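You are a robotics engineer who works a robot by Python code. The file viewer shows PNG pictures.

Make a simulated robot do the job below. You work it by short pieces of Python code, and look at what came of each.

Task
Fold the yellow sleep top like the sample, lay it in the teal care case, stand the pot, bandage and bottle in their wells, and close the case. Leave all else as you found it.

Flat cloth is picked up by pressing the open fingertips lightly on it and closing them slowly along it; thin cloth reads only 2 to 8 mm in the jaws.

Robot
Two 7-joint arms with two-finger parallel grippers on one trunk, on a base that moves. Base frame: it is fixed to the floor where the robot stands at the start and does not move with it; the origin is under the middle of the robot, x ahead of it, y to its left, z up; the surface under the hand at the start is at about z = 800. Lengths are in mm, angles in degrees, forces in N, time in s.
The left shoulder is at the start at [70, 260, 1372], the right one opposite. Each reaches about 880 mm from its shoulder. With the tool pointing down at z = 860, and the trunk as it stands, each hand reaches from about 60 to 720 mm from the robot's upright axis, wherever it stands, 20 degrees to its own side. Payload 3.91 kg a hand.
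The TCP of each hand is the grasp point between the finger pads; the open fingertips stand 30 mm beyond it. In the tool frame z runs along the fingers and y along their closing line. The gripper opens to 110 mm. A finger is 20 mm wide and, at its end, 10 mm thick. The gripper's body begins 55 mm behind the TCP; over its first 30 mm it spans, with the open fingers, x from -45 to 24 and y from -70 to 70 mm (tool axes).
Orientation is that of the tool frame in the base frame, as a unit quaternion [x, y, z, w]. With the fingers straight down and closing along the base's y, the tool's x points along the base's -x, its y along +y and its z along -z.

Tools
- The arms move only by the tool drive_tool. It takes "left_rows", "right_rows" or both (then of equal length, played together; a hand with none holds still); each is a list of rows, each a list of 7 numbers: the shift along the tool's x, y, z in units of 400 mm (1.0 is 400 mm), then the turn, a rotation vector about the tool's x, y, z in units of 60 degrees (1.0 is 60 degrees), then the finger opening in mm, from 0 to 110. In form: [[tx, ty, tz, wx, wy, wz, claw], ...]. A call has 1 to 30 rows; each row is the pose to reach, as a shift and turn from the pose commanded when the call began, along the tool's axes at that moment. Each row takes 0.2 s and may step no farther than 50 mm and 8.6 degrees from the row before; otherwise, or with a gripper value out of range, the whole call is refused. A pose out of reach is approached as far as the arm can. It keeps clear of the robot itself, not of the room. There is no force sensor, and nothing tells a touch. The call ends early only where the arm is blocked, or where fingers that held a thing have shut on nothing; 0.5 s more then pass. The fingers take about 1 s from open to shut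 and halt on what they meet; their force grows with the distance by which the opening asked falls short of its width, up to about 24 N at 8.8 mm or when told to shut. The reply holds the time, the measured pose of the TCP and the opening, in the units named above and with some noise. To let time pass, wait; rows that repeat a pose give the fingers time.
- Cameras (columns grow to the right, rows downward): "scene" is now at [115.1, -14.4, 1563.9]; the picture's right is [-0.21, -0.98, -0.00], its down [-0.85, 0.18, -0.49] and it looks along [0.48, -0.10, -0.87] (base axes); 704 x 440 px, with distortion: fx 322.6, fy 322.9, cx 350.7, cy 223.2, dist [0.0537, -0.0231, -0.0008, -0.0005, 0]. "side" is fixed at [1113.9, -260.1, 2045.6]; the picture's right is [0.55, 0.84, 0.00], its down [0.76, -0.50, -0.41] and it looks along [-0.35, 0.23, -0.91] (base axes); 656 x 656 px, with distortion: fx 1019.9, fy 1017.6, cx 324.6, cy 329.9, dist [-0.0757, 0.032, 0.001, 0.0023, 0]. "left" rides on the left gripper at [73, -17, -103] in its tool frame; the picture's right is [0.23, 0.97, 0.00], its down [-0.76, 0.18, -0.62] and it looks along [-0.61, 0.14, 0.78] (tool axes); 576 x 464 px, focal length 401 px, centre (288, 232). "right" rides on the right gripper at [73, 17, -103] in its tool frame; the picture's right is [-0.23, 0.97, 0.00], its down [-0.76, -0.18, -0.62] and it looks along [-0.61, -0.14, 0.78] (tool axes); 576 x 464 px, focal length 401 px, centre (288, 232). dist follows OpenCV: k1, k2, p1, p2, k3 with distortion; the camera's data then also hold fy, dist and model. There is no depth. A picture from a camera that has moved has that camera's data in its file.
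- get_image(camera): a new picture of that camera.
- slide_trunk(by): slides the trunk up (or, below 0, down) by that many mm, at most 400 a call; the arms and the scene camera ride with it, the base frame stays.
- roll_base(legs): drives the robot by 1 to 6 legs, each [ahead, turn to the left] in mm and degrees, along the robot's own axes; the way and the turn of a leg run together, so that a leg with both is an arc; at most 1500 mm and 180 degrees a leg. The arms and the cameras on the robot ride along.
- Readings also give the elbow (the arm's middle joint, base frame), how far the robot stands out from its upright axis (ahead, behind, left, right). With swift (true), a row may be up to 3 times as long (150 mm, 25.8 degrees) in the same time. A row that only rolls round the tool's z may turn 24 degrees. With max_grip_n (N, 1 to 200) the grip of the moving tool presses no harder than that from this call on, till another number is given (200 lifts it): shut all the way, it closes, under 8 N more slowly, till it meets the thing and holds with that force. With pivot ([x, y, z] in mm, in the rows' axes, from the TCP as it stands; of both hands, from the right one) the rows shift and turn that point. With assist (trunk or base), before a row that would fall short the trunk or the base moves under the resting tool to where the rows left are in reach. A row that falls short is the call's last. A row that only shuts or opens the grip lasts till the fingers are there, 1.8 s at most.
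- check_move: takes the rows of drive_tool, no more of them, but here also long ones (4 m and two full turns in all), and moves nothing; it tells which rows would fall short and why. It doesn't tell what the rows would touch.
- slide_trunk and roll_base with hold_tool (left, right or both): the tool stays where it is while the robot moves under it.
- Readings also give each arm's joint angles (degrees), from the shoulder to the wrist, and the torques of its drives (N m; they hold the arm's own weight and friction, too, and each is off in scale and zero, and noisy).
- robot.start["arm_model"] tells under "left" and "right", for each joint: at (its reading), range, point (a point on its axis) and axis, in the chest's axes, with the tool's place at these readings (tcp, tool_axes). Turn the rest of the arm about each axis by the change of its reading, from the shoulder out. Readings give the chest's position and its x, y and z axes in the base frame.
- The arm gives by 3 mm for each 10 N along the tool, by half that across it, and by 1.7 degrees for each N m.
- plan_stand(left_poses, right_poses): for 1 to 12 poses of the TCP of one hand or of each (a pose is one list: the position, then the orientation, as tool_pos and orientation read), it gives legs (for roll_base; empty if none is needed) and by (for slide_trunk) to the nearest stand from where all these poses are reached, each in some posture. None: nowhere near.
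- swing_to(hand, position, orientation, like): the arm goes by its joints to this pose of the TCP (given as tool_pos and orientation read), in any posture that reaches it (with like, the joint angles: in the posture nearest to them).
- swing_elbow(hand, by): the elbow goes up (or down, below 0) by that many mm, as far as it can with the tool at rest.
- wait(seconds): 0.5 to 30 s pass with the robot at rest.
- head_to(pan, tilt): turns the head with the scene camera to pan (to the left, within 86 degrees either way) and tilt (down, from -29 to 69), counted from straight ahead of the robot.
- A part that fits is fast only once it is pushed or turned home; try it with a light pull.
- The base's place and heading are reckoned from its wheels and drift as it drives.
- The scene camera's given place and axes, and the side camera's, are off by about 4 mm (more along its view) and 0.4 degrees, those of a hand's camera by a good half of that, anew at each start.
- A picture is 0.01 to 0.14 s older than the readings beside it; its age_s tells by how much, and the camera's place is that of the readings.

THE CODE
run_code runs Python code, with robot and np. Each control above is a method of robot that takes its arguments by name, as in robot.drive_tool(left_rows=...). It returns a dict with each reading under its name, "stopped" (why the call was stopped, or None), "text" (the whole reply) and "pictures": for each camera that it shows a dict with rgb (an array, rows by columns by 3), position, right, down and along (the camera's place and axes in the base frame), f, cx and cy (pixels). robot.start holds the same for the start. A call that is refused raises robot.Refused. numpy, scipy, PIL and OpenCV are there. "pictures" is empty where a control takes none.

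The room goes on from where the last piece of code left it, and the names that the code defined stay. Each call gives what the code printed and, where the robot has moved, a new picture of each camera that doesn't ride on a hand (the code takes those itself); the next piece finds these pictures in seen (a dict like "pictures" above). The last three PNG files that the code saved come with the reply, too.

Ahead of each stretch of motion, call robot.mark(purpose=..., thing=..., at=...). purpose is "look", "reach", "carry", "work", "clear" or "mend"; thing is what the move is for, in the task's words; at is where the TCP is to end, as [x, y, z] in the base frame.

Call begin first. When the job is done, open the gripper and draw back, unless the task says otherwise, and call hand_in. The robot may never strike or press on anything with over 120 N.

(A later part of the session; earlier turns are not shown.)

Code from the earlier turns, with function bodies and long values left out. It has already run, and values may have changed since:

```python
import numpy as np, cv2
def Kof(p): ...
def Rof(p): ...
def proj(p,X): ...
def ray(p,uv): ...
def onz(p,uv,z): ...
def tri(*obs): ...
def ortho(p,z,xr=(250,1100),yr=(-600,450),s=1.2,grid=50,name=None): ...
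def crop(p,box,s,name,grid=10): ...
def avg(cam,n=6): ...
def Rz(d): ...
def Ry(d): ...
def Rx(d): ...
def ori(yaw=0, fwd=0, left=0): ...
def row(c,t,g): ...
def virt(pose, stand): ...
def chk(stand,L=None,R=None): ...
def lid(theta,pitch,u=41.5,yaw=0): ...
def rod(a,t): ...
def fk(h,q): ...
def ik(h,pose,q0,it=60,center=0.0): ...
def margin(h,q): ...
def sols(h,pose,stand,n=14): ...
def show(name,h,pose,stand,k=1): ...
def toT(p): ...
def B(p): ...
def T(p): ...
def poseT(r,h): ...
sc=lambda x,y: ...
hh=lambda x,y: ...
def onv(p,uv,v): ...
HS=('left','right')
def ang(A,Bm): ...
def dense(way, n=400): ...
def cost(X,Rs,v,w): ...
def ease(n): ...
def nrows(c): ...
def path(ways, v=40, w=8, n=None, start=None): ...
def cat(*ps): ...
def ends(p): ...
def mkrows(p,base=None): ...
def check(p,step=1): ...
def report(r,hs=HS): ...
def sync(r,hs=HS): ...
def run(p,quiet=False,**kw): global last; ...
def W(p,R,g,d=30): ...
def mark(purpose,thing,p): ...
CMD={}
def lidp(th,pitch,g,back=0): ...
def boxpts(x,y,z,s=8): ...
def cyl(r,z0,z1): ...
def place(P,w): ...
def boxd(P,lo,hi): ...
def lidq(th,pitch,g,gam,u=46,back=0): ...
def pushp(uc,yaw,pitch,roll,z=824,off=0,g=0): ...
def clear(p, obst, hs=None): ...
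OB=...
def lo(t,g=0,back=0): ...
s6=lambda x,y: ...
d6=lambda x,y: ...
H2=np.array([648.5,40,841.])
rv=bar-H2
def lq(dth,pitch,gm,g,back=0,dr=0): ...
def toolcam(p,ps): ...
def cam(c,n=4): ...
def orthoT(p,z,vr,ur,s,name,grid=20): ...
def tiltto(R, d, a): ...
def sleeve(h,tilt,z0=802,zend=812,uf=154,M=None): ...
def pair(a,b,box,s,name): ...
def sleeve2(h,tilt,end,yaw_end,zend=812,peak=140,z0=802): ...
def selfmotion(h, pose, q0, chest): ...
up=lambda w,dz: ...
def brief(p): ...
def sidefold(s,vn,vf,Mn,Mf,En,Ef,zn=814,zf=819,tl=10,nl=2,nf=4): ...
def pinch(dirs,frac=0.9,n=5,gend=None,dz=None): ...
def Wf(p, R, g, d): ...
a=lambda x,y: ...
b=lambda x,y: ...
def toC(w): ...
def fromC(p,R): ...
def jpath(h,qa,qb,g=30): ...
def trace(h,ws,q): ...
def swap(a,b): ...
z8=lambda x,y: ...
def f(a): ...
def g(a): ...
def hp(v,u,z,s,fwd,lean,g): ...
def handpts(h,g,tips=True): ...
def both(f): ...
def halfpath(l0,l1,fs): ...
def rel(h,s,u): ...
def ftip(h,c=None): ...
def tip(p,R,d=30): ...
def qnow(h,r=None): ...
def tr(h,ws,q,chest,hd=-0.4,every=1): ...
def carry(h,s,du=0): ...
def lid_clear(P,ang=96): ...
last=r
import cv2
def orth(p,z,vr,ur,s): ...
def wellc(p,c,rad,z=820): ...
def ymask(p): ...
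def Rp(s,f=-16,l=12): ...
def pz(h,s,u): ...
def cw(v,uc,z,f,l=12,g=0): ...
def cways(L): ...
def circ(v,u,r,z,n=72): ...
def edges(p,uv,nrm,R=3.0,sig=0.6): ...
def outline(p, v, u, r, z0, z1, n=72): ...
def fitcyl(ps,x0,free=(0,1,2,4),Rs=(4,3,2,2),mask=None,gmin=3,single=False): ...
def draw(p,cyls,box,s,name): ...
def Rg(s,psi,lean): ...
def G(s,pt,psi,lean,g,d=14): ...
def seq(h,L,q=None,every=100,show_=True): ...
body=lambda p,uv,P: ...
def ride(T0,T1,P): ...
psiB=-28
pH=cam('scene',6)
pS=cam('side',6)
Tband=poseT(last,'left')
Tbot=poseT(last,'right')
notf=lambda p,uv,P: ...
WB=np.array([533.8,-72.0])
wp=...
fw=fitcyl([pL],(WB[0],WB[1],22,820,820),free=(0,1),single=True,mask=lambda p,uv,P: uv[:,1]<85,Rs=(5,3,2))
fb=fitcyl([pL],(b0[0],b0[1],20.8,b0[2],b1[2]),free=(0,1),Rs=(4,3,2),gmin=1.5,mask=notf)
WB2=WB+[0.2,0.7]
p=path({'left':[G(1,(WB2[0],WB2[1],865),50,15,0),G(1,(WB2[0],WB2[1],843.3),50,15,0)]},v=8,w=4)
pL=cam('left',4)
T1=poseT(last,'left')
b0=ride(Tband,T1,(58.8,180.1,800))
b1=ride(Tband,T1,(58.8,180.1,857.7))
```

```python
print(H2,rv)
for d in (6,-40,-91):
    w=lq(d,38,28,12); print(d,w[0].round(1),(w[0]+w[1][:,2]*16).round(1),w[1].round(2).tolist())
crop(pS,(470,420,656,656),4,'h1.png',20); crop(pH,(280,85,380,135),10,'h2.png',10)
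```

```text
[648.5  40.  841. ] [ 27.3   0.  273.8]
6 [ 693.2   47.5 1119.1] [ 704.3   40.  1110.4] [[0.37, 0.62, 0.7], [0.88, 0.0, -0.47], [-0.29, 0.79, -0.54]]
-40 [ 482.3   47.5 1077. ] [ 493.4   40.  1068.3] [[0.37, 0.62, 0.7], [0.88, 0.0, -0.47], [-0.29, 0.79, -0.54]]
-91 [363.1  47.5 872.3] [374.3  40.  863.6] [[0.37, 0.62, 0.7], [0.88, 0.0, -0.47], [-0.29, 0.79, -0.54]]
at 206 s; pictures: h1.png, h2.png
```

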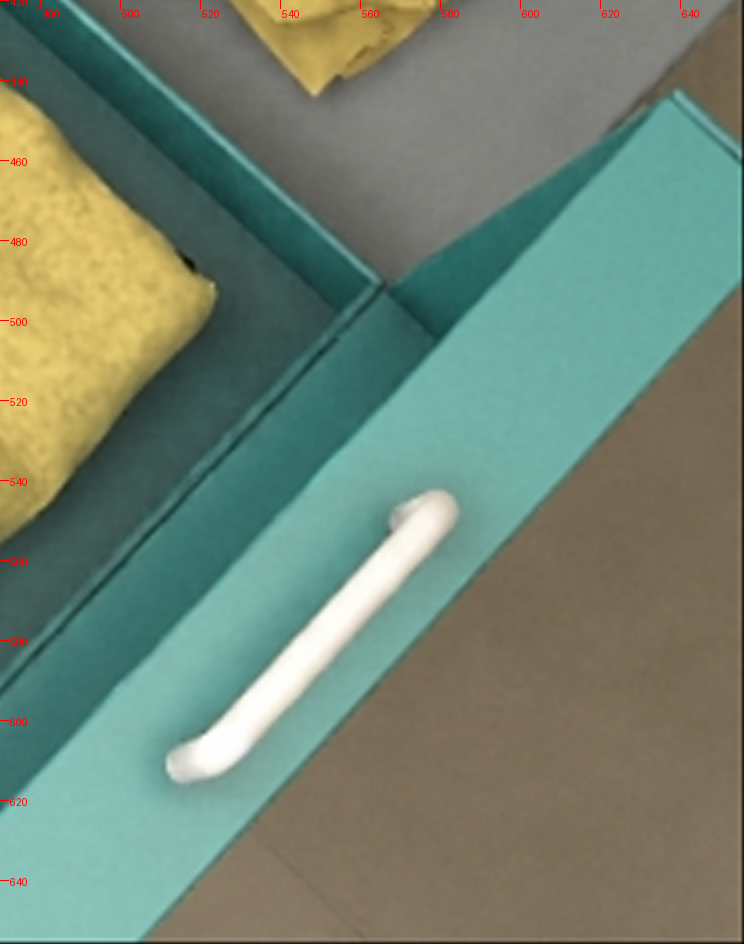

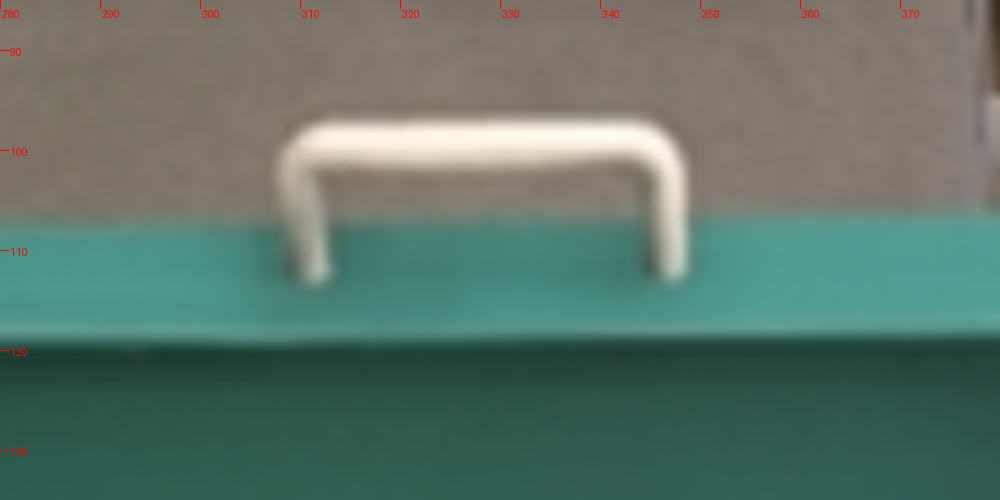

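```python
A_=tri((pS,(578,547)),(pH,(309.6,99.8))); B_=tri((pS,(524,608)),(pH,(346,99.3))); print(A_,B_)
print('feet',tri((pS,(571,550)),(pH,(311,112))),tri((pS,(515,611)),(pH,(347,111.8))))
print('mid',tri((pS,(551,577.5)),(pH,(328,99))))
L=[('up',G(1,(531,-69,892),50,15,56)),('m',G(1,(500,20,950),30,16,45)),('wait',hp(545,135,1075,1,25,20,24)),('pre',lq(5.3,50,24,22,45)),('grip',lq(5.3,50,24,22,3))]+[(str(d),lq(d,50+(d-5)/96*8,24,0,3)) for d in (-20,-45,-70,-91)]
q=seq('left',L)
```

```text
(array([ 695.5,   81.7, 1111.6]), array([0.6, 0.6])) (array([ 697.7,    3.7, 1111.3]), array([0.1, 0.1]))
feet (array([ 693. ,   83. , 1082.5]), array([0.7, 0.7])) (array([ 694.1,    2.4, 1081.8]), array([0.7, 0.7]))
mid (array([ 696.6,   42.1, 1112.8]), array([0.5, 0.5]))
l up [  71.   -6. -102.   61.  -58.  -19.  114.] err 0.0 el [ 397.  190. 1242.]
l m [  78.   13. -102.   90.  -59.  -16.  103.] err 0.0 el [ 413.  312. 1285.]
l wait [  91.   36. -101.  114.  -55.  -23.   77.] err 0.0 el [ 370.  457. 1374.]
l pre [ 92.  25. -99.  90. -41. -20.  50.] err 0.0 el [ 404.  387. 1379.]
l grip [  89.   20. -100.   81.  -37.  -18.   46.] err 0.0 el [ 413.  359. 1358.]
l -20 [  88.   27. -101.  110.  -42.  -39.   59.] err 0.0 el [ 399.  400. 1356.]
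l -45 [  80.   26. -106.  127.  -42.  -61.   65.] err 0.0 el [ 394.  396. 1305.]
l -70 [  54.   25. -125.  125.   59.  -68.  -30.] err 0.0 el [ 323.  396. 1152.]
l -91 [  44.   22. -129.  109.   62.  -55.  -28.] err 0.1 el [ 283.  379. 1101.]
at 206 s; pictures: none, as the robot has not moved
```

```python
c=CMD['left']; s0=(c[0],c[1],56)
pl=[s0]+path({'left':[G(1,(532,-70,884),50,15,56),G(1,(515,-15,935),40,16,50),hp(515,85,1010,1,18,19,36),hp(545,135,1085,1,30,22,24)]},v=36,w=6,start={'left':s0})['left']
WT=np.array([603.0,-70.2])
pr=path({'right':[G(-1,(384,-184,866),42,15,0),G(-1,(415,-178,905),45,15,0),G(-1,(510,-140,915),56,15,0),G(-1,(588,-86,903),64,15,0),G(-1,(WT[0],WT[1],872),65,15,0)]},v=32,w=6)['right']
print(len(pl),len(pr))
k0=5; pr=[CMD['right']]*k0+pr; n=max(len(pl),len(pr)); pl+= [pl[-1]]*(n-len(pl)); pr+=[pr[-1]]*(n-len(pr))
p={'left':pl,'right':pr}; OB['bandage']=((512,-93,800),(555,-50,862)); OB.pop('bottle',None)
brief(p); clear(p,{k:OB[k] for k in ('case','pot','top','bandage')})
for h in HS: print(h,min(min(lid_clear(place(handpts(h,w[2] or 30),w)).values()) for w in p[h]))
for w in pr[k0:]: print((w[0]+w[1][:,2]*16-[0,0,37]).round(),end='')
```

```text
15 12
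{'hands': (88.0, 1), 'l-case': (-13.8, 0), 'l-pot': (11.5, 0), 'l-top': (38.6, 0), 'l-bandage': (-1.9, 1), 'r-case': (14.9, 16), 'r-pot': (57.8, 11), 'r-bandage': (31.6, 13)}
left 80.0
right 21.7
[ 383. -184.  816.][ 390. -183.  845.][ 410. -179.  866.][ 438. -171.  873.][ 465. -161.  876.][ 493. -149.  878.][ 519. -135.  878.][ 544. -119.  876.][ 568. -102.  872.][590. -84. 865.][600. -74. 846.][603. -70. 835.]
at 206 s; pictures: scene, side
```

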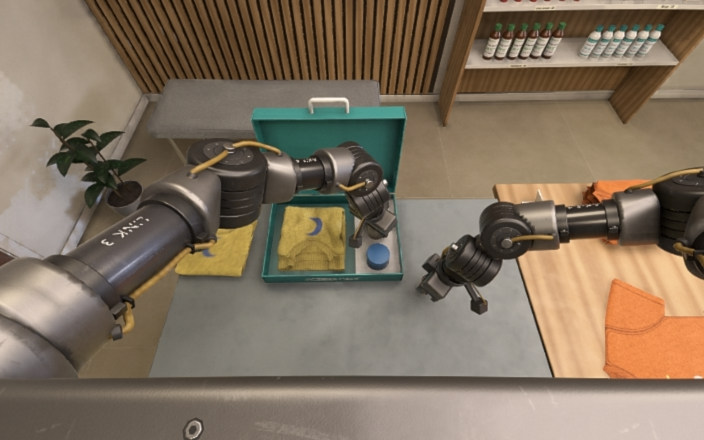

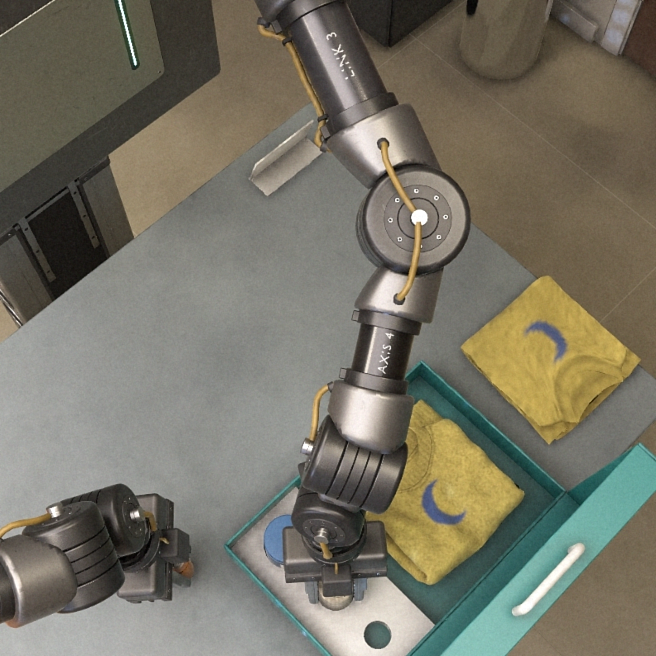

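```python
mark('clear','bandage',pl[-1][0])
r=run({'left':pl[:1]},quiet=True)
mark('carry','bottle',G(-1,(WT[0],WT[1],841),65,15,0)[0])
r=run({'left':pl[1:],'right':pr[1:]},max_grip_n=10)
pR=cam('right',6); pS=cam('side',4)
T1=poseT(last,'right'); b0=ride(Tbot,T1,(382.8,-183.8,800)); b1=ride(Tbot,T1,(382.8,-183.8,853)); print(b0.round(1),b1.round(1))
fw=fitcyl([pR],(WT[0],WT[1],16,820,820),free=(0,1),single=True,mask=lambda p,uv,P: uv[:,1]<95,Rs=(6,4,3,2)); print('well',fw)
ft=fitcyl([pR],(b0[0],b0[1],14.9,b0[2],b1[2]),free=(0,1),mask=lambda p,uv,P: uv[:,1]<140,Rs=(4,3,2)); print('bottle',ft)
a1=draw(pR,[tuple(ft[0]),tuple(fw[0])],(180,20,400,290),3.8,'bot1.png')
```

```text
left: tcp [ 529.6  144.2 1109.9] tip [ 544.7  134.4 1085.9] err [-0.4 -0.6  0.8] ang 0.3 gap 24.2 q [  91.   38. -102.  119.  -52.  -30.   78.] el [ 367.  463. 1373.] tq [17.0, -1.02, 7.12, -0.49, 0.92, -0.38, 0.14]
right: tcp [598.9 -71.8 888. ] tip [606.  -68.5 859.1] err [-0.4  0.1  0.5] ang 0.3 gap 29.4 q [  71.    5. -104.   56.  -53.  -14.  114.] el [ 402. -268. 1241.] tq [27.01, -1.2, 5.34, 0.9, 0.67, -0.13, -0.12]
t 210.0 stopped None chest [ -22.7   -3.7 1371.1]
[602.6 -71.  835.3] [602.6 -71.  888.3]
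well (array([603.4, -69.5,  16. , 820. , 820. ]), 0.01, 33)
bottle (array([602.7, -70.7,  14.9, 835.3, 888.3]), 0.27, 54)
at 210 s; pictures: scene, side, bot1.png
```

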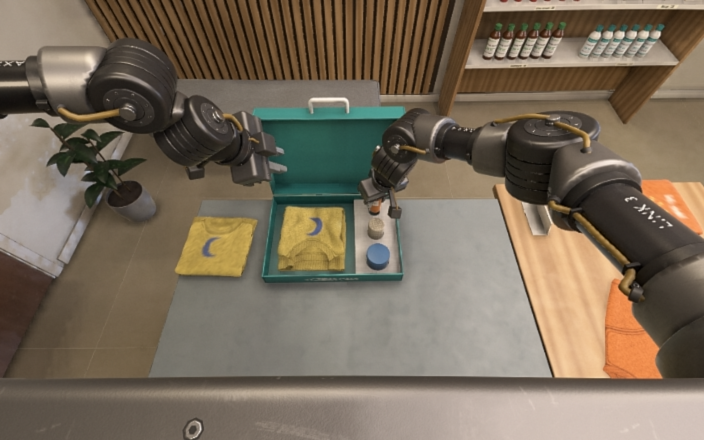

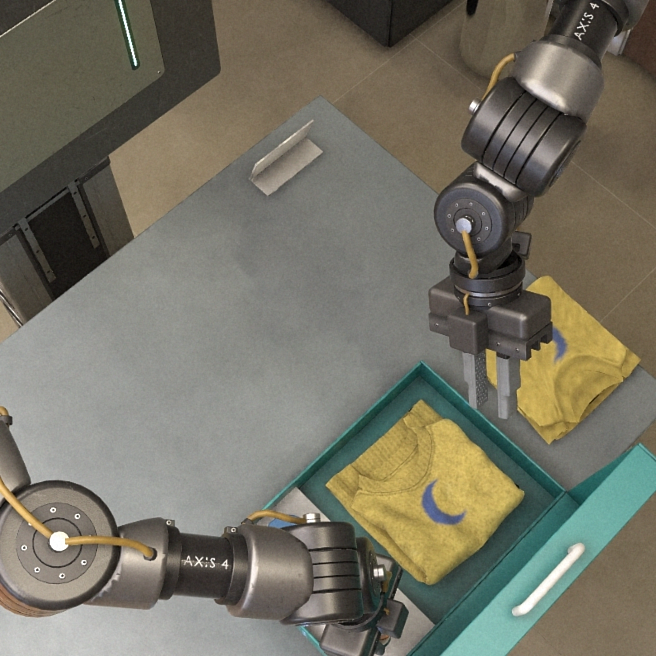

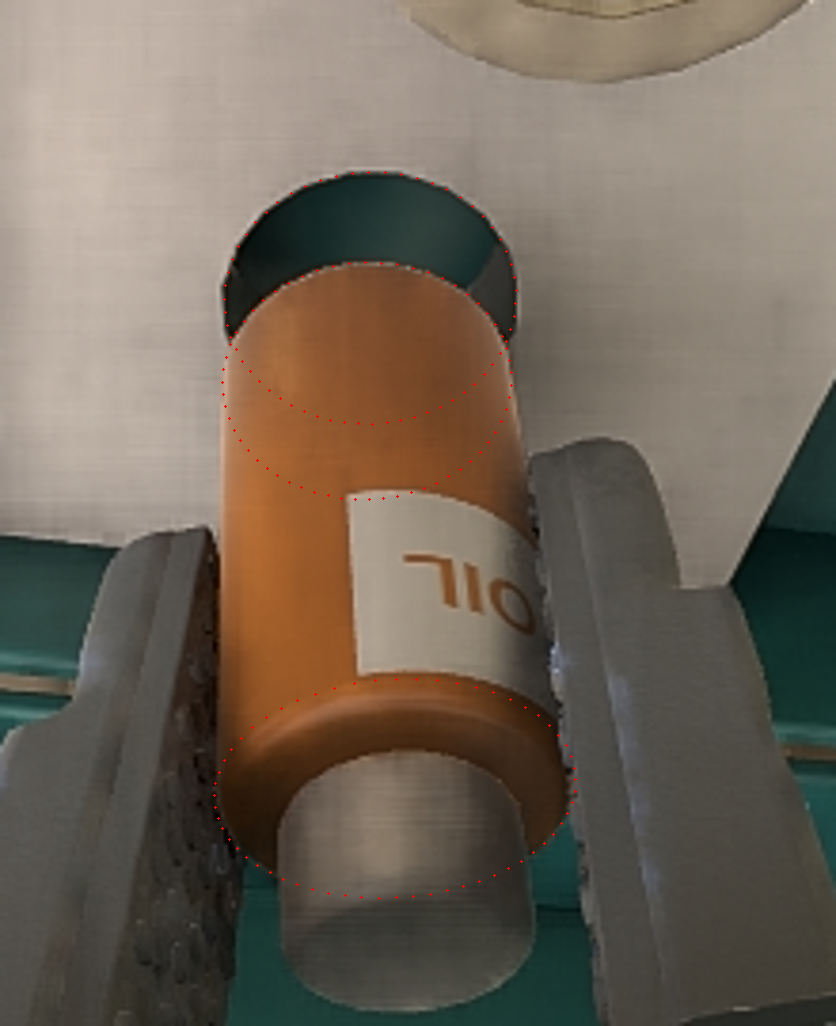

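```python
WT2=WT+[0.7,1.2]
p=path({'right':[G(-1,(WT2[0],WT2[1],862),65,15,0),G(-1,(WT2[0],WT2[1],840.2),65,15,0)]},v=8,w=4)
r=run(p,max_grip_n=10)
pR=cam('right',4); T1=poseT(last,'right'); b0=ride(Tbot,T1,(382.8,-183.8,800)); b1=ride(Tbot,T1,(382.8,-183.8,853)); print(b0.round(1))
a1=draw(pR,[(b0[0],b0[1],14.9,b0[2],b1[2])],(180,20,400,290),3.5,'bot2.png')
```

```text
right: tcp [599.4 -70.7 856.7] tip [606.5 -67.4 827.8] err [-0.5  0.   1. ] ang 0.3 gap 29.4 q [  68.    2. -105.   49.  -49.  -12.  110.] el [ 394. -252. 1221.] tq [25.45, -2.13, 4.75, 0.55, 0.52, 0.02, -0.14]
t 211.6 stopped None chest [ -22.9   -3.6 1371.1]
[603.1 -69.9 804. ]
at 212 s; pictures: scene, side, bot2.png
```

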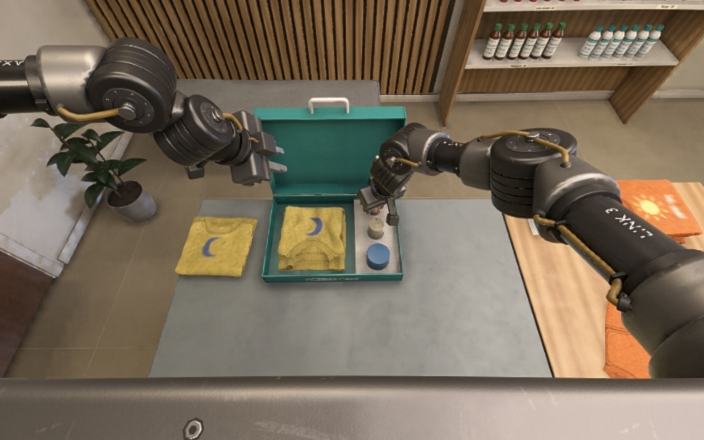

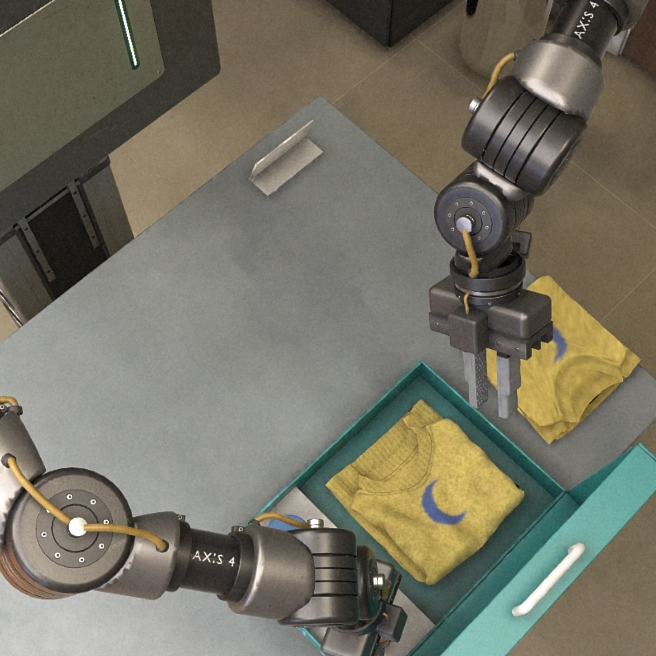

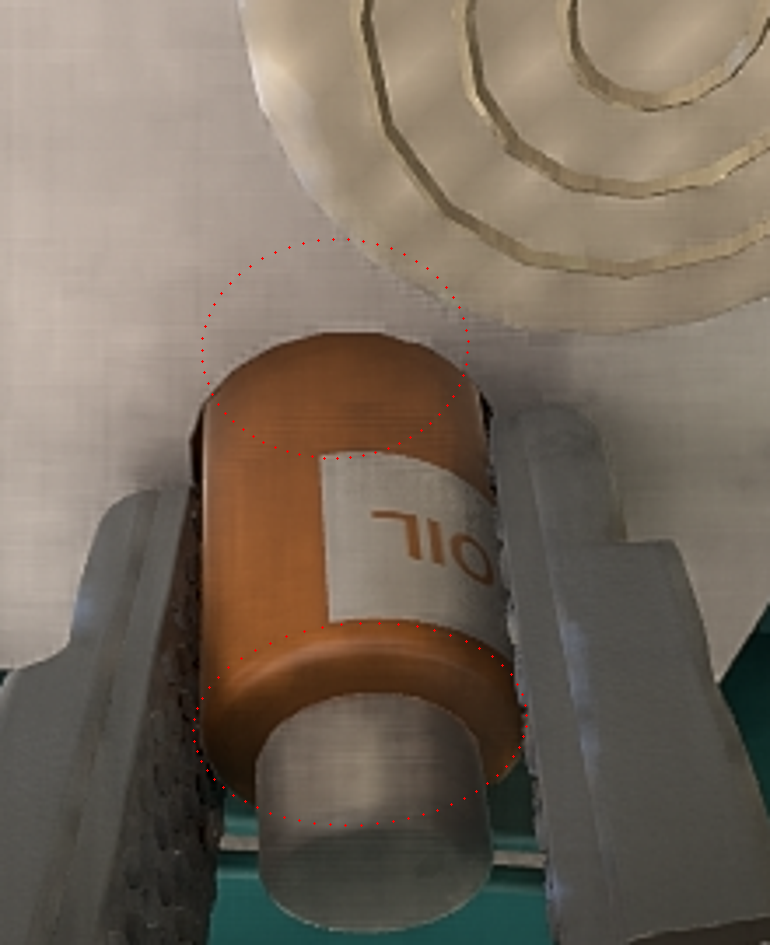

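```python
HG=np.array([648.5,41.8,841.]); YAW=0.85; RB=275.2
def barp(al,dr=0):  # al: bar angle from the vertical, + to the back
    return HG+Rz(YAW)@np.array([np.sin(np.radians(al)),0,np.cos(np.radians(al))])*(RB+dr)
def hq(al,pitch,gm,g,back=0,dr=0,d=12):
    return W(barp(al,dr),Rz(YAW)@ori(-90,90-pitch)@Ry(-gm),g,30-d+back)
print(barp(10.06).round(1),barp(-85).round(1))
for p0,p1,gm in [(55,55,24),(55,48,28),(58,60,22),(52,45,32)]:
    print(p0,p1,gm)
    L=[('pre',hq(10.06,p0,gm,22,40)),('grip',hq(10.06,p0,gm,22))]+[(str(a_),hq(a_,p0+(10-a_)/95*(p1-p0),gm,0)) for a_ in (-10,-30,-45,-60,-72,-85)]
    seq('left',L)
def lidbox(P,ang):
    a_=np.radians(ang); e1=np.array([-np.cos(a_),0,np.sin(a_)]); e2=np.array([np.sin(a_),0,np.cos(a_)])
    Q=(P-HG)@Rz(YAW); Q=np.c_[Q@e1,Q[:,1],Q@e2]; return round(float(boxd(Q,(0,-171,0),(245.7,171,42))),1)
for al,g in [(10.06,22),(10.06,9),(-40,9),(-85,9),(-85,22)]:
    print(al,g,lidbox(place(handpts('left',g),hq(al,55,24,g)),al+85))
```

```text
[ 696.6   42.5 1112. ] [374.4  37.7 865. ]
55 55 24
l pre [ 93.  23. -99.  87. -44. -15.  53.] err 0.0 el [ 407.  378. 1388.]
l grip [  90.   19. -101.   78.  -41.  -13.   49.] err 0.0 el [ 415.  352. 1368.]
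l -10 [  91.   25. -100.  103.  -46.  -27.   62.] err 0.0 el [ 403.  388. 1371.]
l -30 [  88.   25. -103.  119.  -50.  -41.   74.] err 0.0 el [ 401.  392. 1351.]
l -45 [  82.   24. -107.  126.  -50.  -53.   78.] err 0.0 el [ 400.  382. 1312.]
l -60 [  70.   25. -109.  126.  -38.  -63.   63.] err 0.1 el [ 378.  391. 1243.]
l -72 [  60.   28. -115.  122.   -4.  -66.   30.] err 0.0 el [ 340.  409. 1185.]
l -85 [  54.   26. -123.  113.   19.  -61.   13.] err 0.1 el [ 321.  397. 1150.]
55 48 28
l pre [ 92.  25. -99.  87. -41. -12.  50.] err 0.0 el [ 402.  392. 1379.]
l grip [  89.   21. -100.   79.  -38.  -10.   46.] err 0.0 el [ 411.  364. 1360.]
l -10 [ 89.  28. -99. 104. -40. -27.  57.] err 0.0 el [ 396.  406. 1359.]
l -30 [  84.   29. -102.  121.  -41.  -44.   63.] err 0.0 el [ 390.  416. 1332.]
l -45 [  76.   29. -105.  127.  -34.  -57.   57.] err 0.0 el [ 379.  417. 1281.]
l -60 [  58.   33. -106.  126.   -2.  -64.   19.] err 0.0 el [ 326.  438. 1189.]
l -72 [  46.   32. -110.  121.   27.  -60.  -10.] err 0.1 el [ 281.  433. 1131.]
l -85 [  40.   30. -113.  111.   36.  -52.  -17.] err 0.1 el [ 256.  419. 1100.]
58 60 22
l pre [  95.   21. -100.   83.  -48.  -12.   56.] err 0.0 el [ 411.  363. 1398.]
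l grip [  92.   17. -101.   76.  -45.  -11.   52.] err 0.0 el [ 418.  338. 1377.]
l -10 [  92.   23. -100.  100.  -50.  -23.   66.] err 0.0 el [ 407.  376. 1381.]
l -30 [  89.   24. -102.  117.  -54.  -36.   79.] err 0.0 el [ 406.  380. 1362.]
l -45 [  84.   22. -106.  124.  -55.  -47.   85.] err 0.0 el [ 407.  369. 1327.]
l -60 [  75.   21. -110.  125.  -50.  -58.   80.] err 0.0 el [ 396.  366. 1268.]
l -72 [  65.   24. -112.  121.  -32.  -63.   59.] err 0.1 el [ 367.  384. 1211.]
l -85 [  58.   24. -120.  113.   -5.  -61.   36.] err 0.0 el [ 341.  387. 1171.]
52 45 32
l pre [ 89.  28. -98.  88. -35. -12.  45.] err 0.0 el [ 394.  410. 1364.]
l grip [ 87.  24. -99.  80. -32. -10.  42.] err 0.0 el [ 405.  380. 1346.]
l -10 [ 86.  31. -99. 105. -33. -27.  49.] err 0.0 el [ 387.  423. 1343.]
l -30 [  81.   33. -102.  121.  -30.  -44.   50.] err 0.0 el [ 375.  438. 1311.]
l -45 [  70.   34. -104.  127.  -18.  -56.   36.] err 0.1 el [ 353.  446. 1251.]
l -60 [  51.   36. -104.  126.   13.  -58.   -0.] err 0.0 el [ 295.  454. 1163.]
l -72 [  41.   34. -106.  120.   29.  -52.  -18.] err 0.1 el [ 255.  446. 1116.]
l -85 [  35.   32. -107.  110.   35.  -43.  -22.] err 0.0 el [ 231.  431. 1089.]
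10.06 22 4.1
10.06 9 8.3
-40 9 11.3
-85 9 8.8
-85 22 3.4
at 212 s; pictures: none, as the robot has not moved
```

```python
c=CMD['right']; s0=(c[0],c[1],44)
pr=path({'right':[G(-1,(602,-70,884),65,15,44),G(-1,(570,-105,925),55,16,38),G(-1,(480,-185,945),25,20,20),hp(400,-205,930,-1,0,22,0)]},v=34,w=7,start={'right':s0})['right']
A0=10.06
pl=path({'left':[hp(610,100,1135,1,31,21,22),hq(A0,58,22,22,26)]},v=28,w=5)['left']
n=len(pr); print(n,len(pl)); pl=[CMD['left']]*(n-len(pl))+pl
p={'left':pl,'right':pr}; OB['bottle']=((588,-86,800),(619,-54,873))
brief(p); clear(p,{k:OB[k] for k in ('case','pot','bottle','bandage')})
print('r lid',min(min(lid_clear(place(handpts('right',w[2] or 30),w)).values()) for w in pr),'l lid',[lidbox(place(handpts('left',22),w),95) for w in pl[-6:]])
print('right in sweep',place(handpts('right',0),pr[-1])[:,1].max())
```

```text
13 8
{'hands': (152.0, 1), 'r-case': (0.8, 0), 'r-bottle': (0.2, 0), 'r-bandage': (23.7, 0)}
r lid 19.8 l lid [78.0, 65.8, 54.3, 39.0, 27.2, 23.8]
right in sweep -195.1182869848471
at 212 s; pictures: scene, side
```

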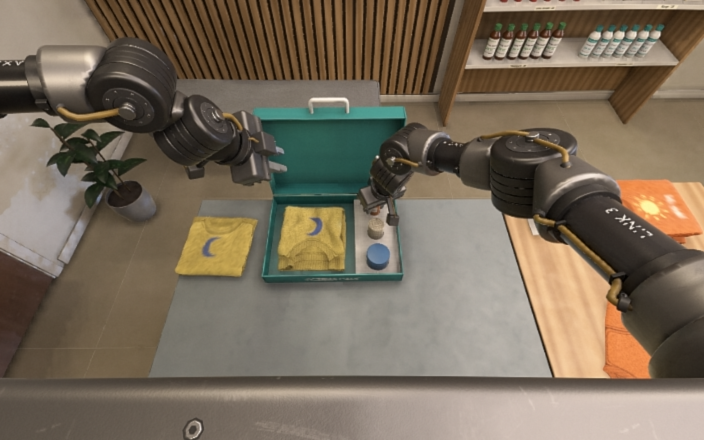

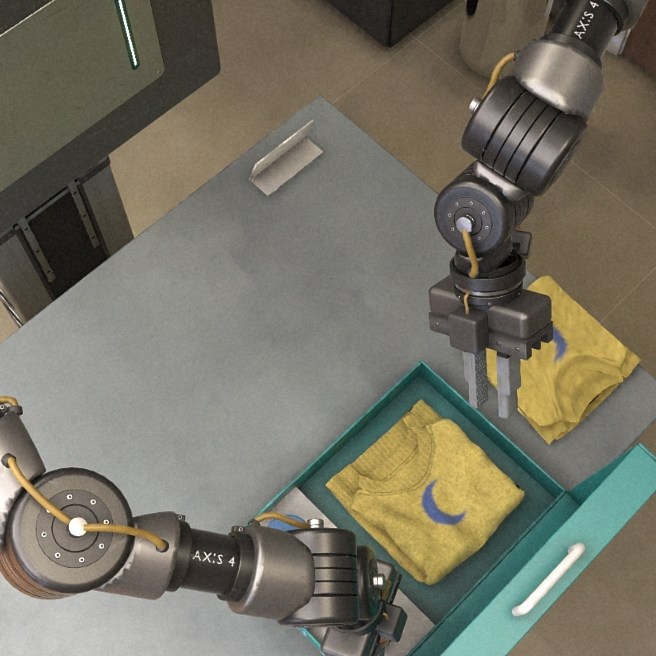

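```python
pr=path({'right':[G(-1,(602,-70,884),65,15,44),G(-1,(570,-105,925),60,16,44),G(-1,(480,-180,942),50,18,44),G(-1,(385,-212,935),42,20,44)]},v=34,w=7,start={'right':s0})['right']
pl=path({'left':[hp(610,100,1135,1,31,21,22),hq(A0,58,22,22,26)]},v=28,w=5)['left']
n=len(pr); pl=[CMD['left']]*(n-len(pl))+pl
print('right in sweep',place(handpts('right',44),pr[-1])[:,1].max())
mark('clear','bottle',pr[-1][0])
r=run({'right':[s0]},quiet=True)
mark('reach','teal care case',hq(A0,58,22,22)[0])
r=run({'left':pl,'right':pr})
pL=cam('left',4); pR=cam('right',4); pH=cam('scene',6); pS=cam('side',6)
pair(pL,pR,(0,0,576,340),1.6,'b.png')
crop(pS,(210,350,580,656),3,'c.png',20)
```

```text
right in sweep -165.74877031819847
left: tcp [ 674.7   58.  1148.1] tip [ 689.6   46.9 1124.5] err [ 0.  -0.6  1.5] ang 0.2 gap 24.2 q [  94.   20. -101.   81.  -46.  -11.   55.] el [ 416.  351. 1393.] tq [21.59, 0.13, 7.17, -1.74, 1.2, -0.19, 0.13]
right: tcp [ 381.1 -216.   950. ] tip [ 388.1 -208.4  921.8] err [-0.2  0.  -0. ] ang 0.2 gap 44.2 q [  72.   45. -107.  124.  -50.  -35.  106.] el [ 312. -515. 1273.] tq [18.38, 2.08, 5.84, 2.97, 0.61, 0.05, -0.15]
t 215.0 stopped None chest [ -22.7   -3.8 1370.7]
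at 215 s; pictures: scene, side, b.png, c.png
```

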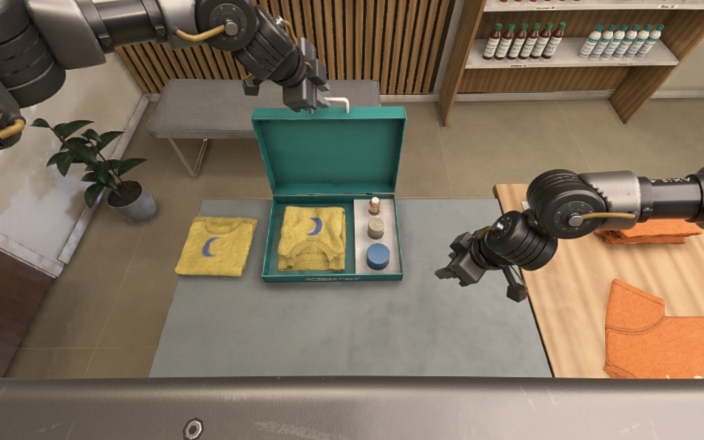

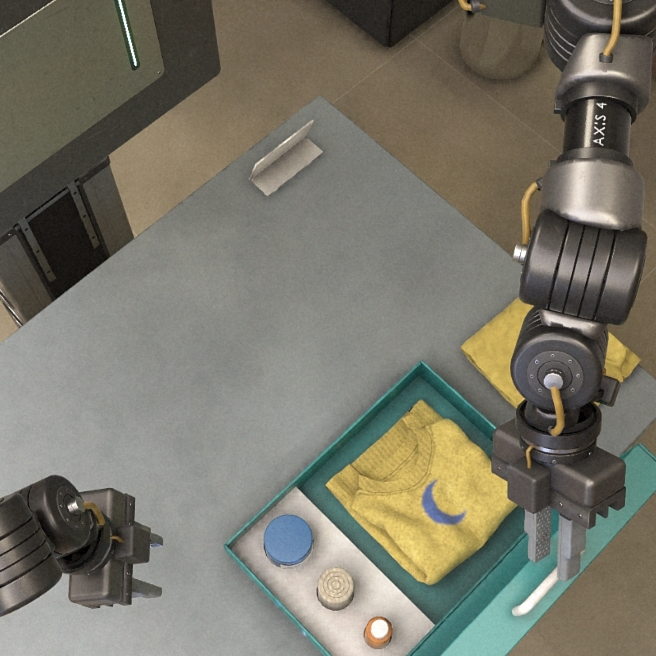

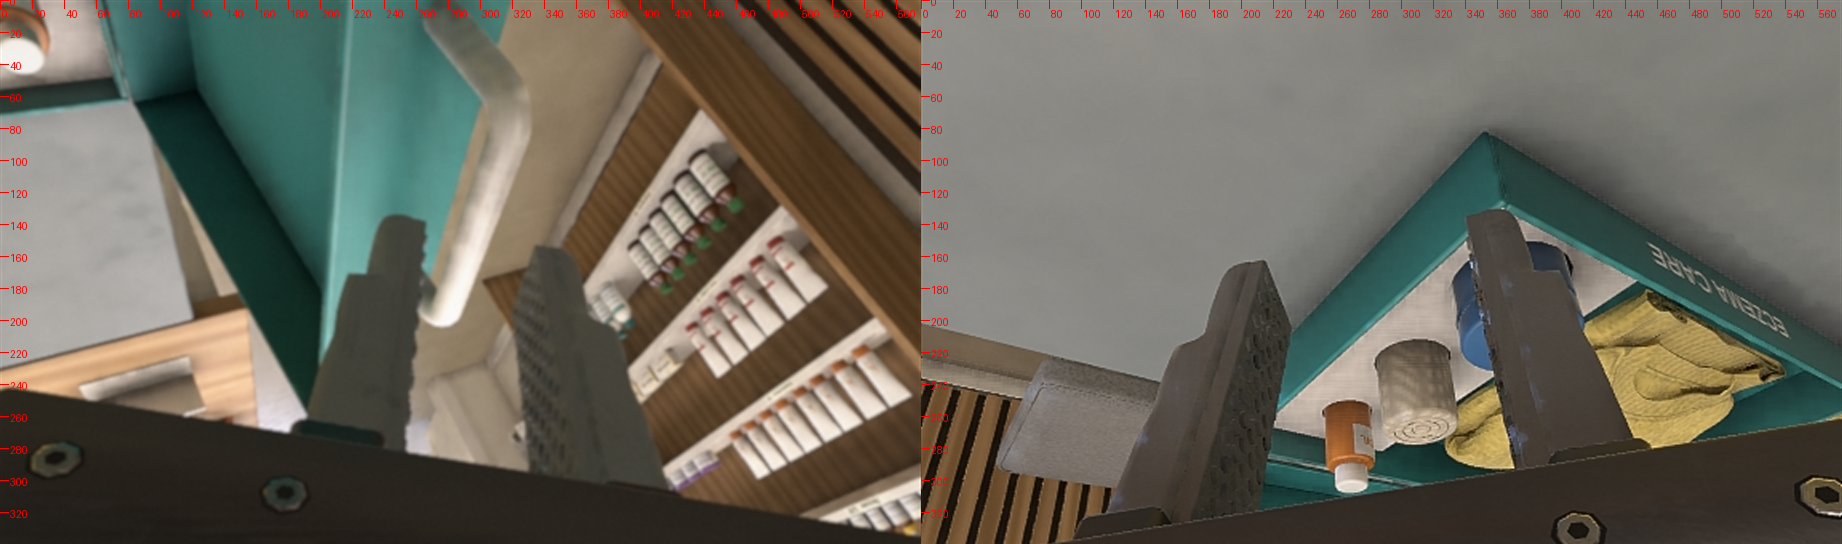

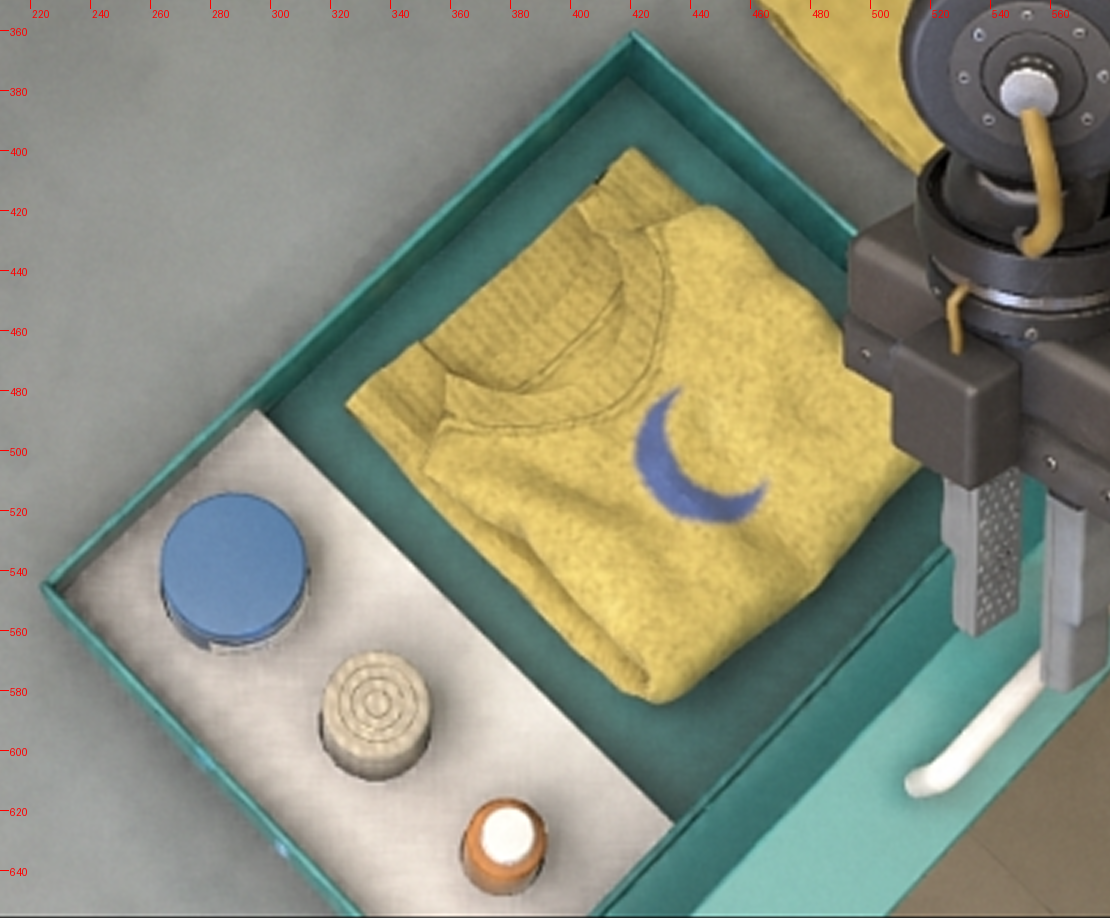

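```python
pSopen=pS; pHopen=pH
ax=Rz(YAW)@np.array([0,1.,0]); b_=barp(A0)
pts=np.array([b_+ax*t for t in (-36,-18,0,18,36)]); print(np.array(proj(pL,pts)).round(1))
# bar centre line in the left picture
im=np.asarray(pL['rgb']).astype(float)
crop(pL,(220,30,380,230),5,'bar.png',10)
T1=poseT(last,'left'); print('bar in tool',(T1[1].T@(b_-T1[0])).round(1))
```

```text
[[275.9 195.5]
 [283.4 173. ]
 [292.3 146.1]
 [303.2 113.5]
 [316.7  73.1]]
bar in tool [ 1.2 -0.8 45. ]
at 215 s; pictures: bar.png
```

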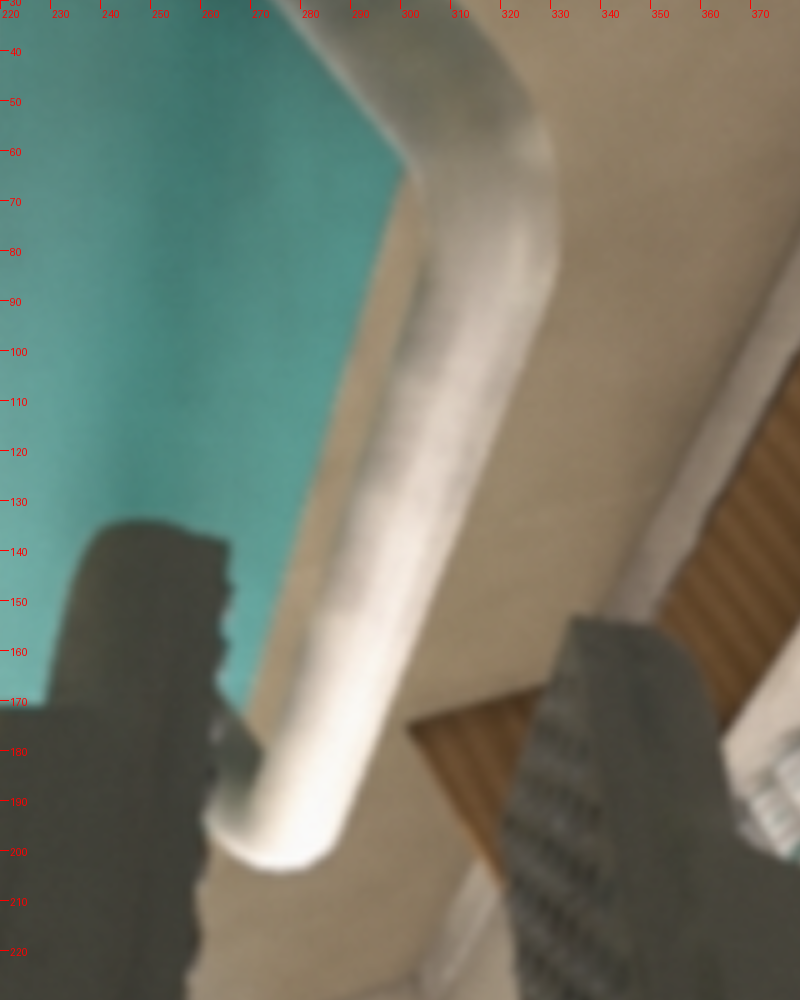

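```python
def pit(al): return 58+(A0-al)/95*2
w1=hq(A0,58,22,24)
p=path({'left':[w1]},v=11,w=4); p['left']+=[(w1[0],w1[1],0)]
mark('reach','teal care case',w1[0])
r=run(p,max_grip_n=9)
if 5<r['left_finger_gap']<12:
    p={'left':[hq(a_,pit(a_),22,0) for a_ in (8,4.5,0,-5,-10,-15,-20,-24,-27)]}
    mark('work','teal care case',hq(-85,60,22,0)[0])
    r=run(p,max_grip_n=9)
pL=cam('left',3); pR=cam('right',4); pH=cam('scene',6); pS=cam('side',6)
pair(pL,pR,(0,0,576,340),1.6,'b.png')
def ccorner(p,p0,box):
    g=lambda q: cv2.cvtColor(np.clip(np.asarray(q['rgb']),0,255).astype(np.uint8),cv2.COLOR_RGB2GRAY).astype(np.float32)
    t=g(p0)[box[1]:box[3],box[0]:box[2]]; m=24; im=g(p)[box[1]-m:box[3]+m,box[0]-m:box[2]+m]
    s=cv2.matchTemplate(im,t,cv2.TM_CCOEFF_NORMED); y,x=np.unravel_index(s.argmax(),s.shape); return x-m,y-m,round(float(s.max()),2)
print('case corner shifts px',ccorner(pS,pSopen,(215,530,250,565)),ccorner(pS,pSopen,(403,352,438,385)))
```

```text
left: tcp [ 687.2   48.8 1127.6] tip [ 702.2   37.7 1104.1] err [-0.4 -0.3  1.5] ang 0.5 gap 8.6 q [  92.   17. -102.   76.  -44.  -10.   52.] el [ 420.  335. 1378.] tq [22.71, -0.82, 7.29, -1.49, 1.06, -0.19, 0.31]
t 217.5 stopped None chest [ -22.9   -3.7 1370.7]
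left: tcp [ 512.9   47.6 1103.9] tip [ 527.7   36.6 1080.3] err [-1.9  1.   3.4] ang 0.6 gap 8.6 q [  92.   24. -104.  116.  -53.  -35.   78.] el [ 409.  376. 1376.] tq [16.41, -1.9, 6.86, -0.81, 0.9, -0.26, 0.18]
t 219.8 stopped None chest [ -23.5   -3.  1373.2]
case corner shifts px (np.int64(0), np.int64(0), 0.99) (np.int64(21), np.int64(19), 0.45)
at 220 s; pictures: scene, side, b.png
```

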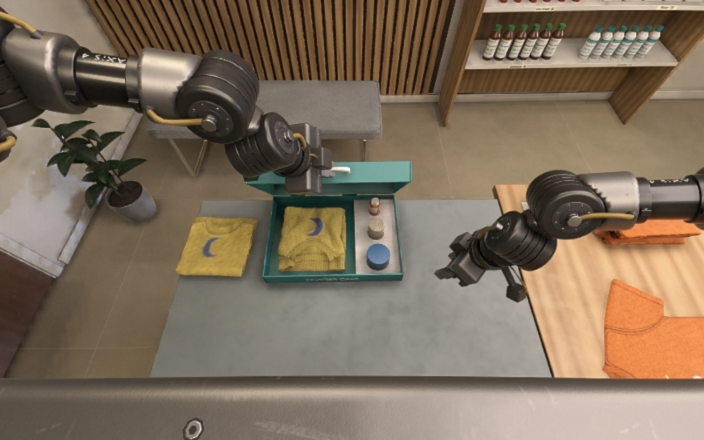

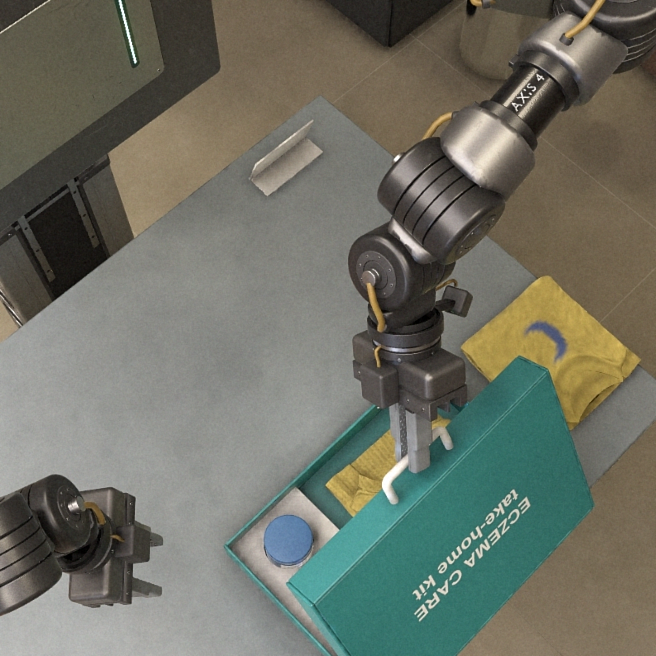

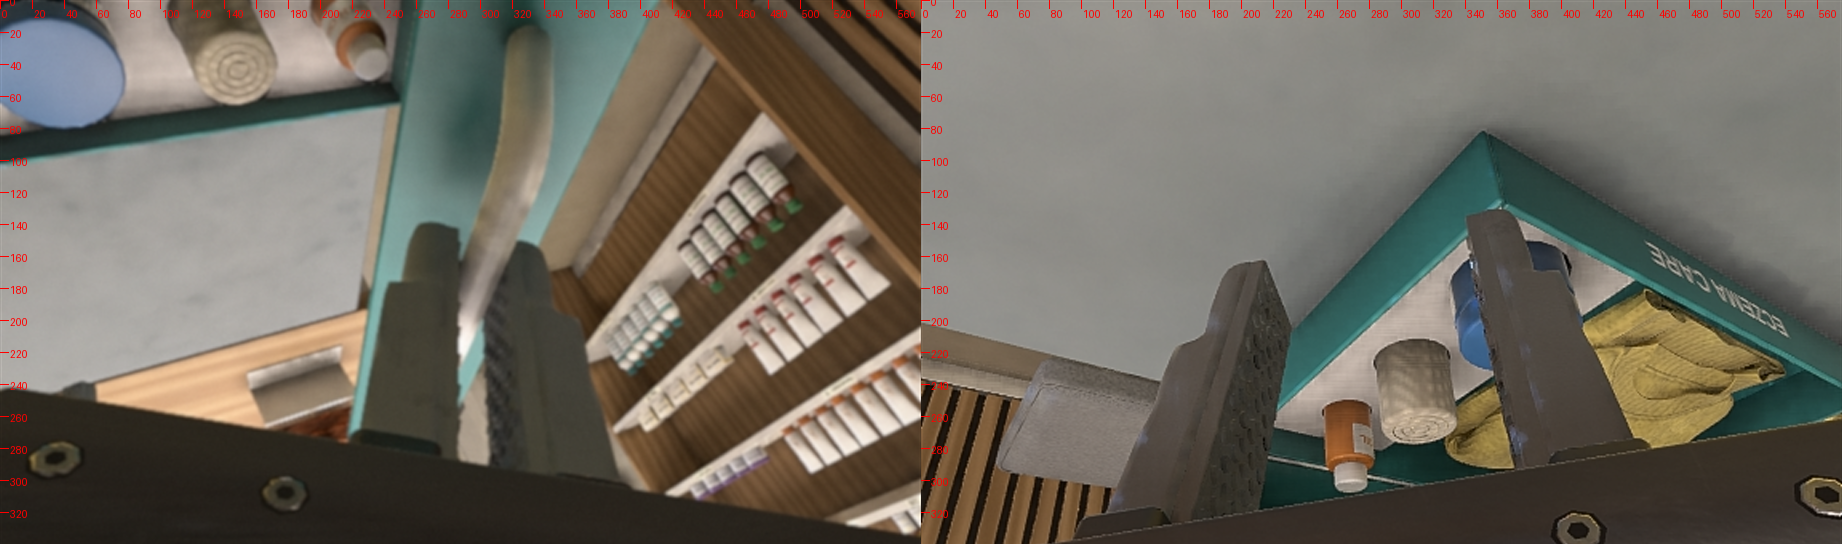

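```python
p={'left':[hq(a_,pit(a_),22,0,dr=d_) for a_,d_ in [(-31,1),(-36,2),(-42,2.3),(-48,2.3),(-54,2.3),(-60,2.3),(-66,2.3),(-71,2.3),(-75,2.3),(-78,2.3),(-80,2.3)]]}
brief(p); clear(p,{'table':OB['table']})
r=run(p,max_grip_n=9)
pL=cam('left',3); pR=cam('right',4); pH=cam('scene',6); pS=cam('side',6)
pair(pL,pR,(0,0,576,340),1.6,'b.png')
```

```text
{'hands': (189.0, 7)}
left: tcp [366.8  43.7 905.3] tip [381.1  32.4 881.4] err [ 0.  -0.7  1.7] ang 0.6 gap 8.6 q [  62.   24. -120.  118.  -11.  -63.   43.] el [ 357.  383. 1190.] tq [12.92, 1.6, 4.66, 3.24, 0.55, -0.12, -0.04]
t 222.5 stopped None chest [ -23.1   -3.8 1371.7]
at 222 s; pictures: scene, side, b.png
```

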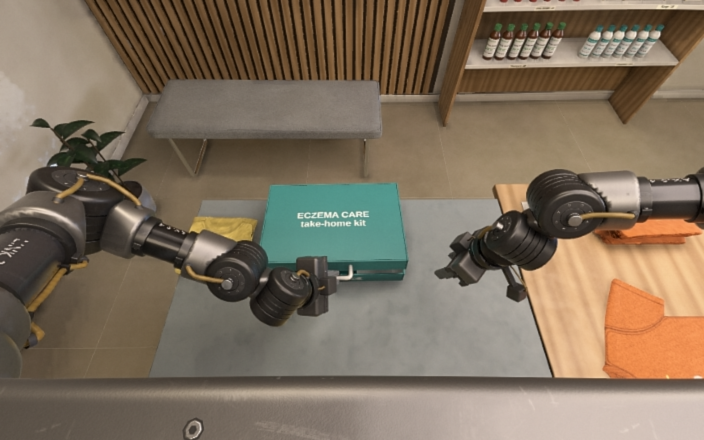

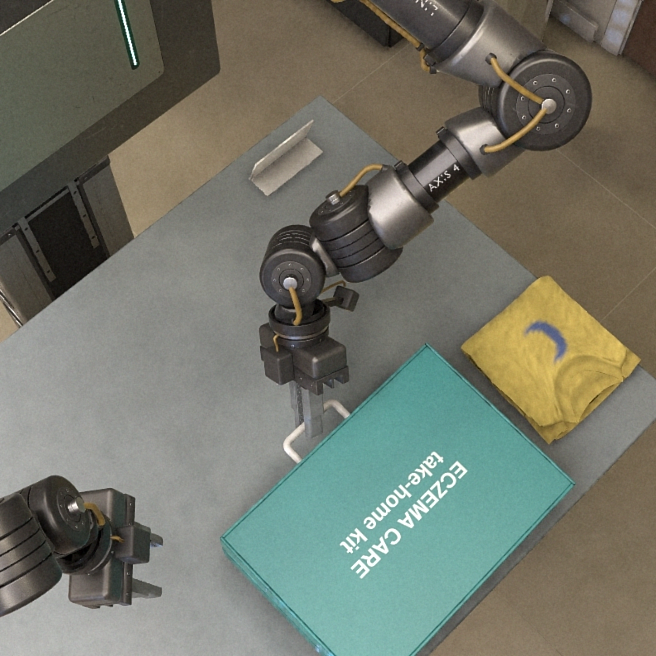

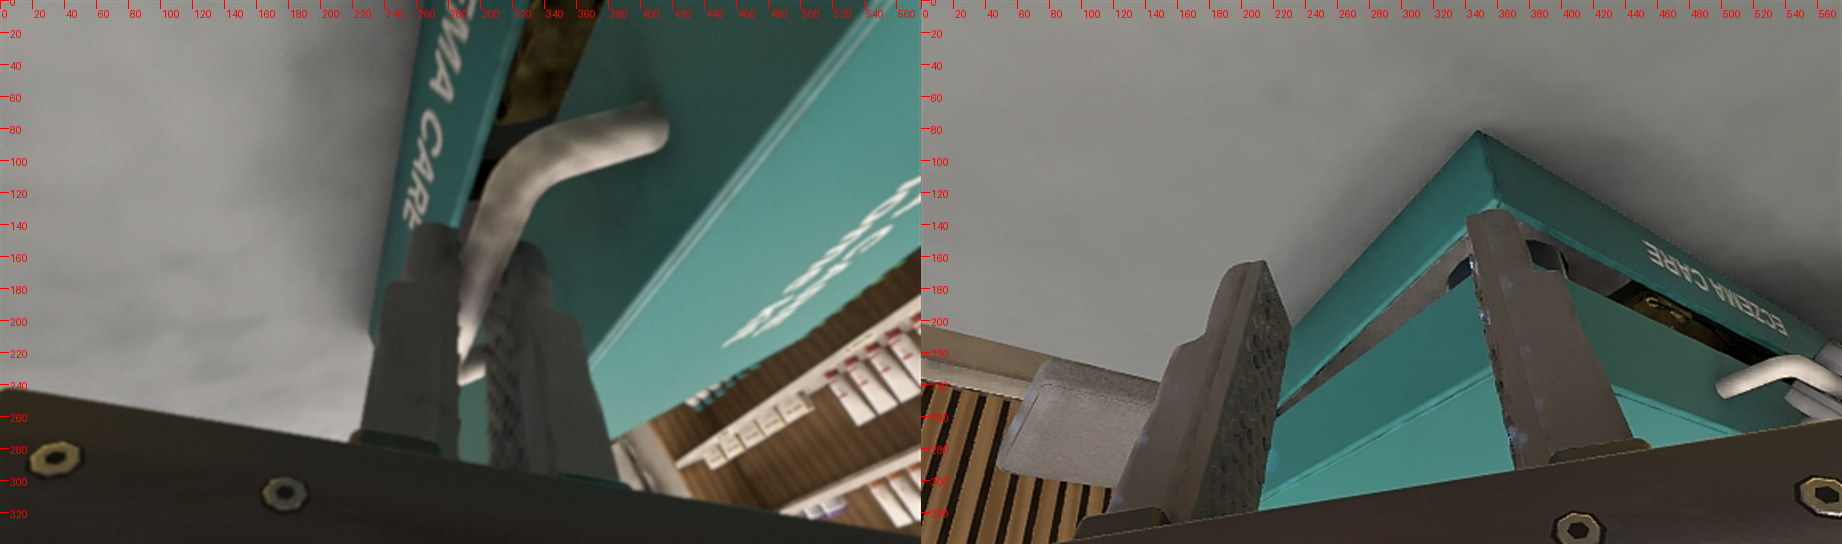

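```python
p={'left':[hq(a_,60,22,0,dr=2.3) for a_ in (-81.5,-83,-84.2,-85.2,-86)]}
r=run(p,max_grip_n=14)
pL=cam('left',4); pR=cam('right',6); pH=cam('scene',6)
pair(pL,pR,(0,0,576,340),1.6,'b.png')
crop(pR,(200,60,576,320),3.5,'seam.png',20)
```

```text
left: tcp [364.3  44.6 880. ] tip [378.7  33.4 856.1] err [1.1 0.3 5.2] ang 0.7 gap 8.6 q [  60.   23. -124.  114.   -1.  -61.   36.] el [ 353.  377. 1179.] tq [9.53, 0.58, 1.33, 2.76, -0.19, 0.51, 0.01]
t 223.8 stopped None chest [ -24.    -3.3 1372.4]
at 224 s; pictures: scene, side, b.png, seam.png
```

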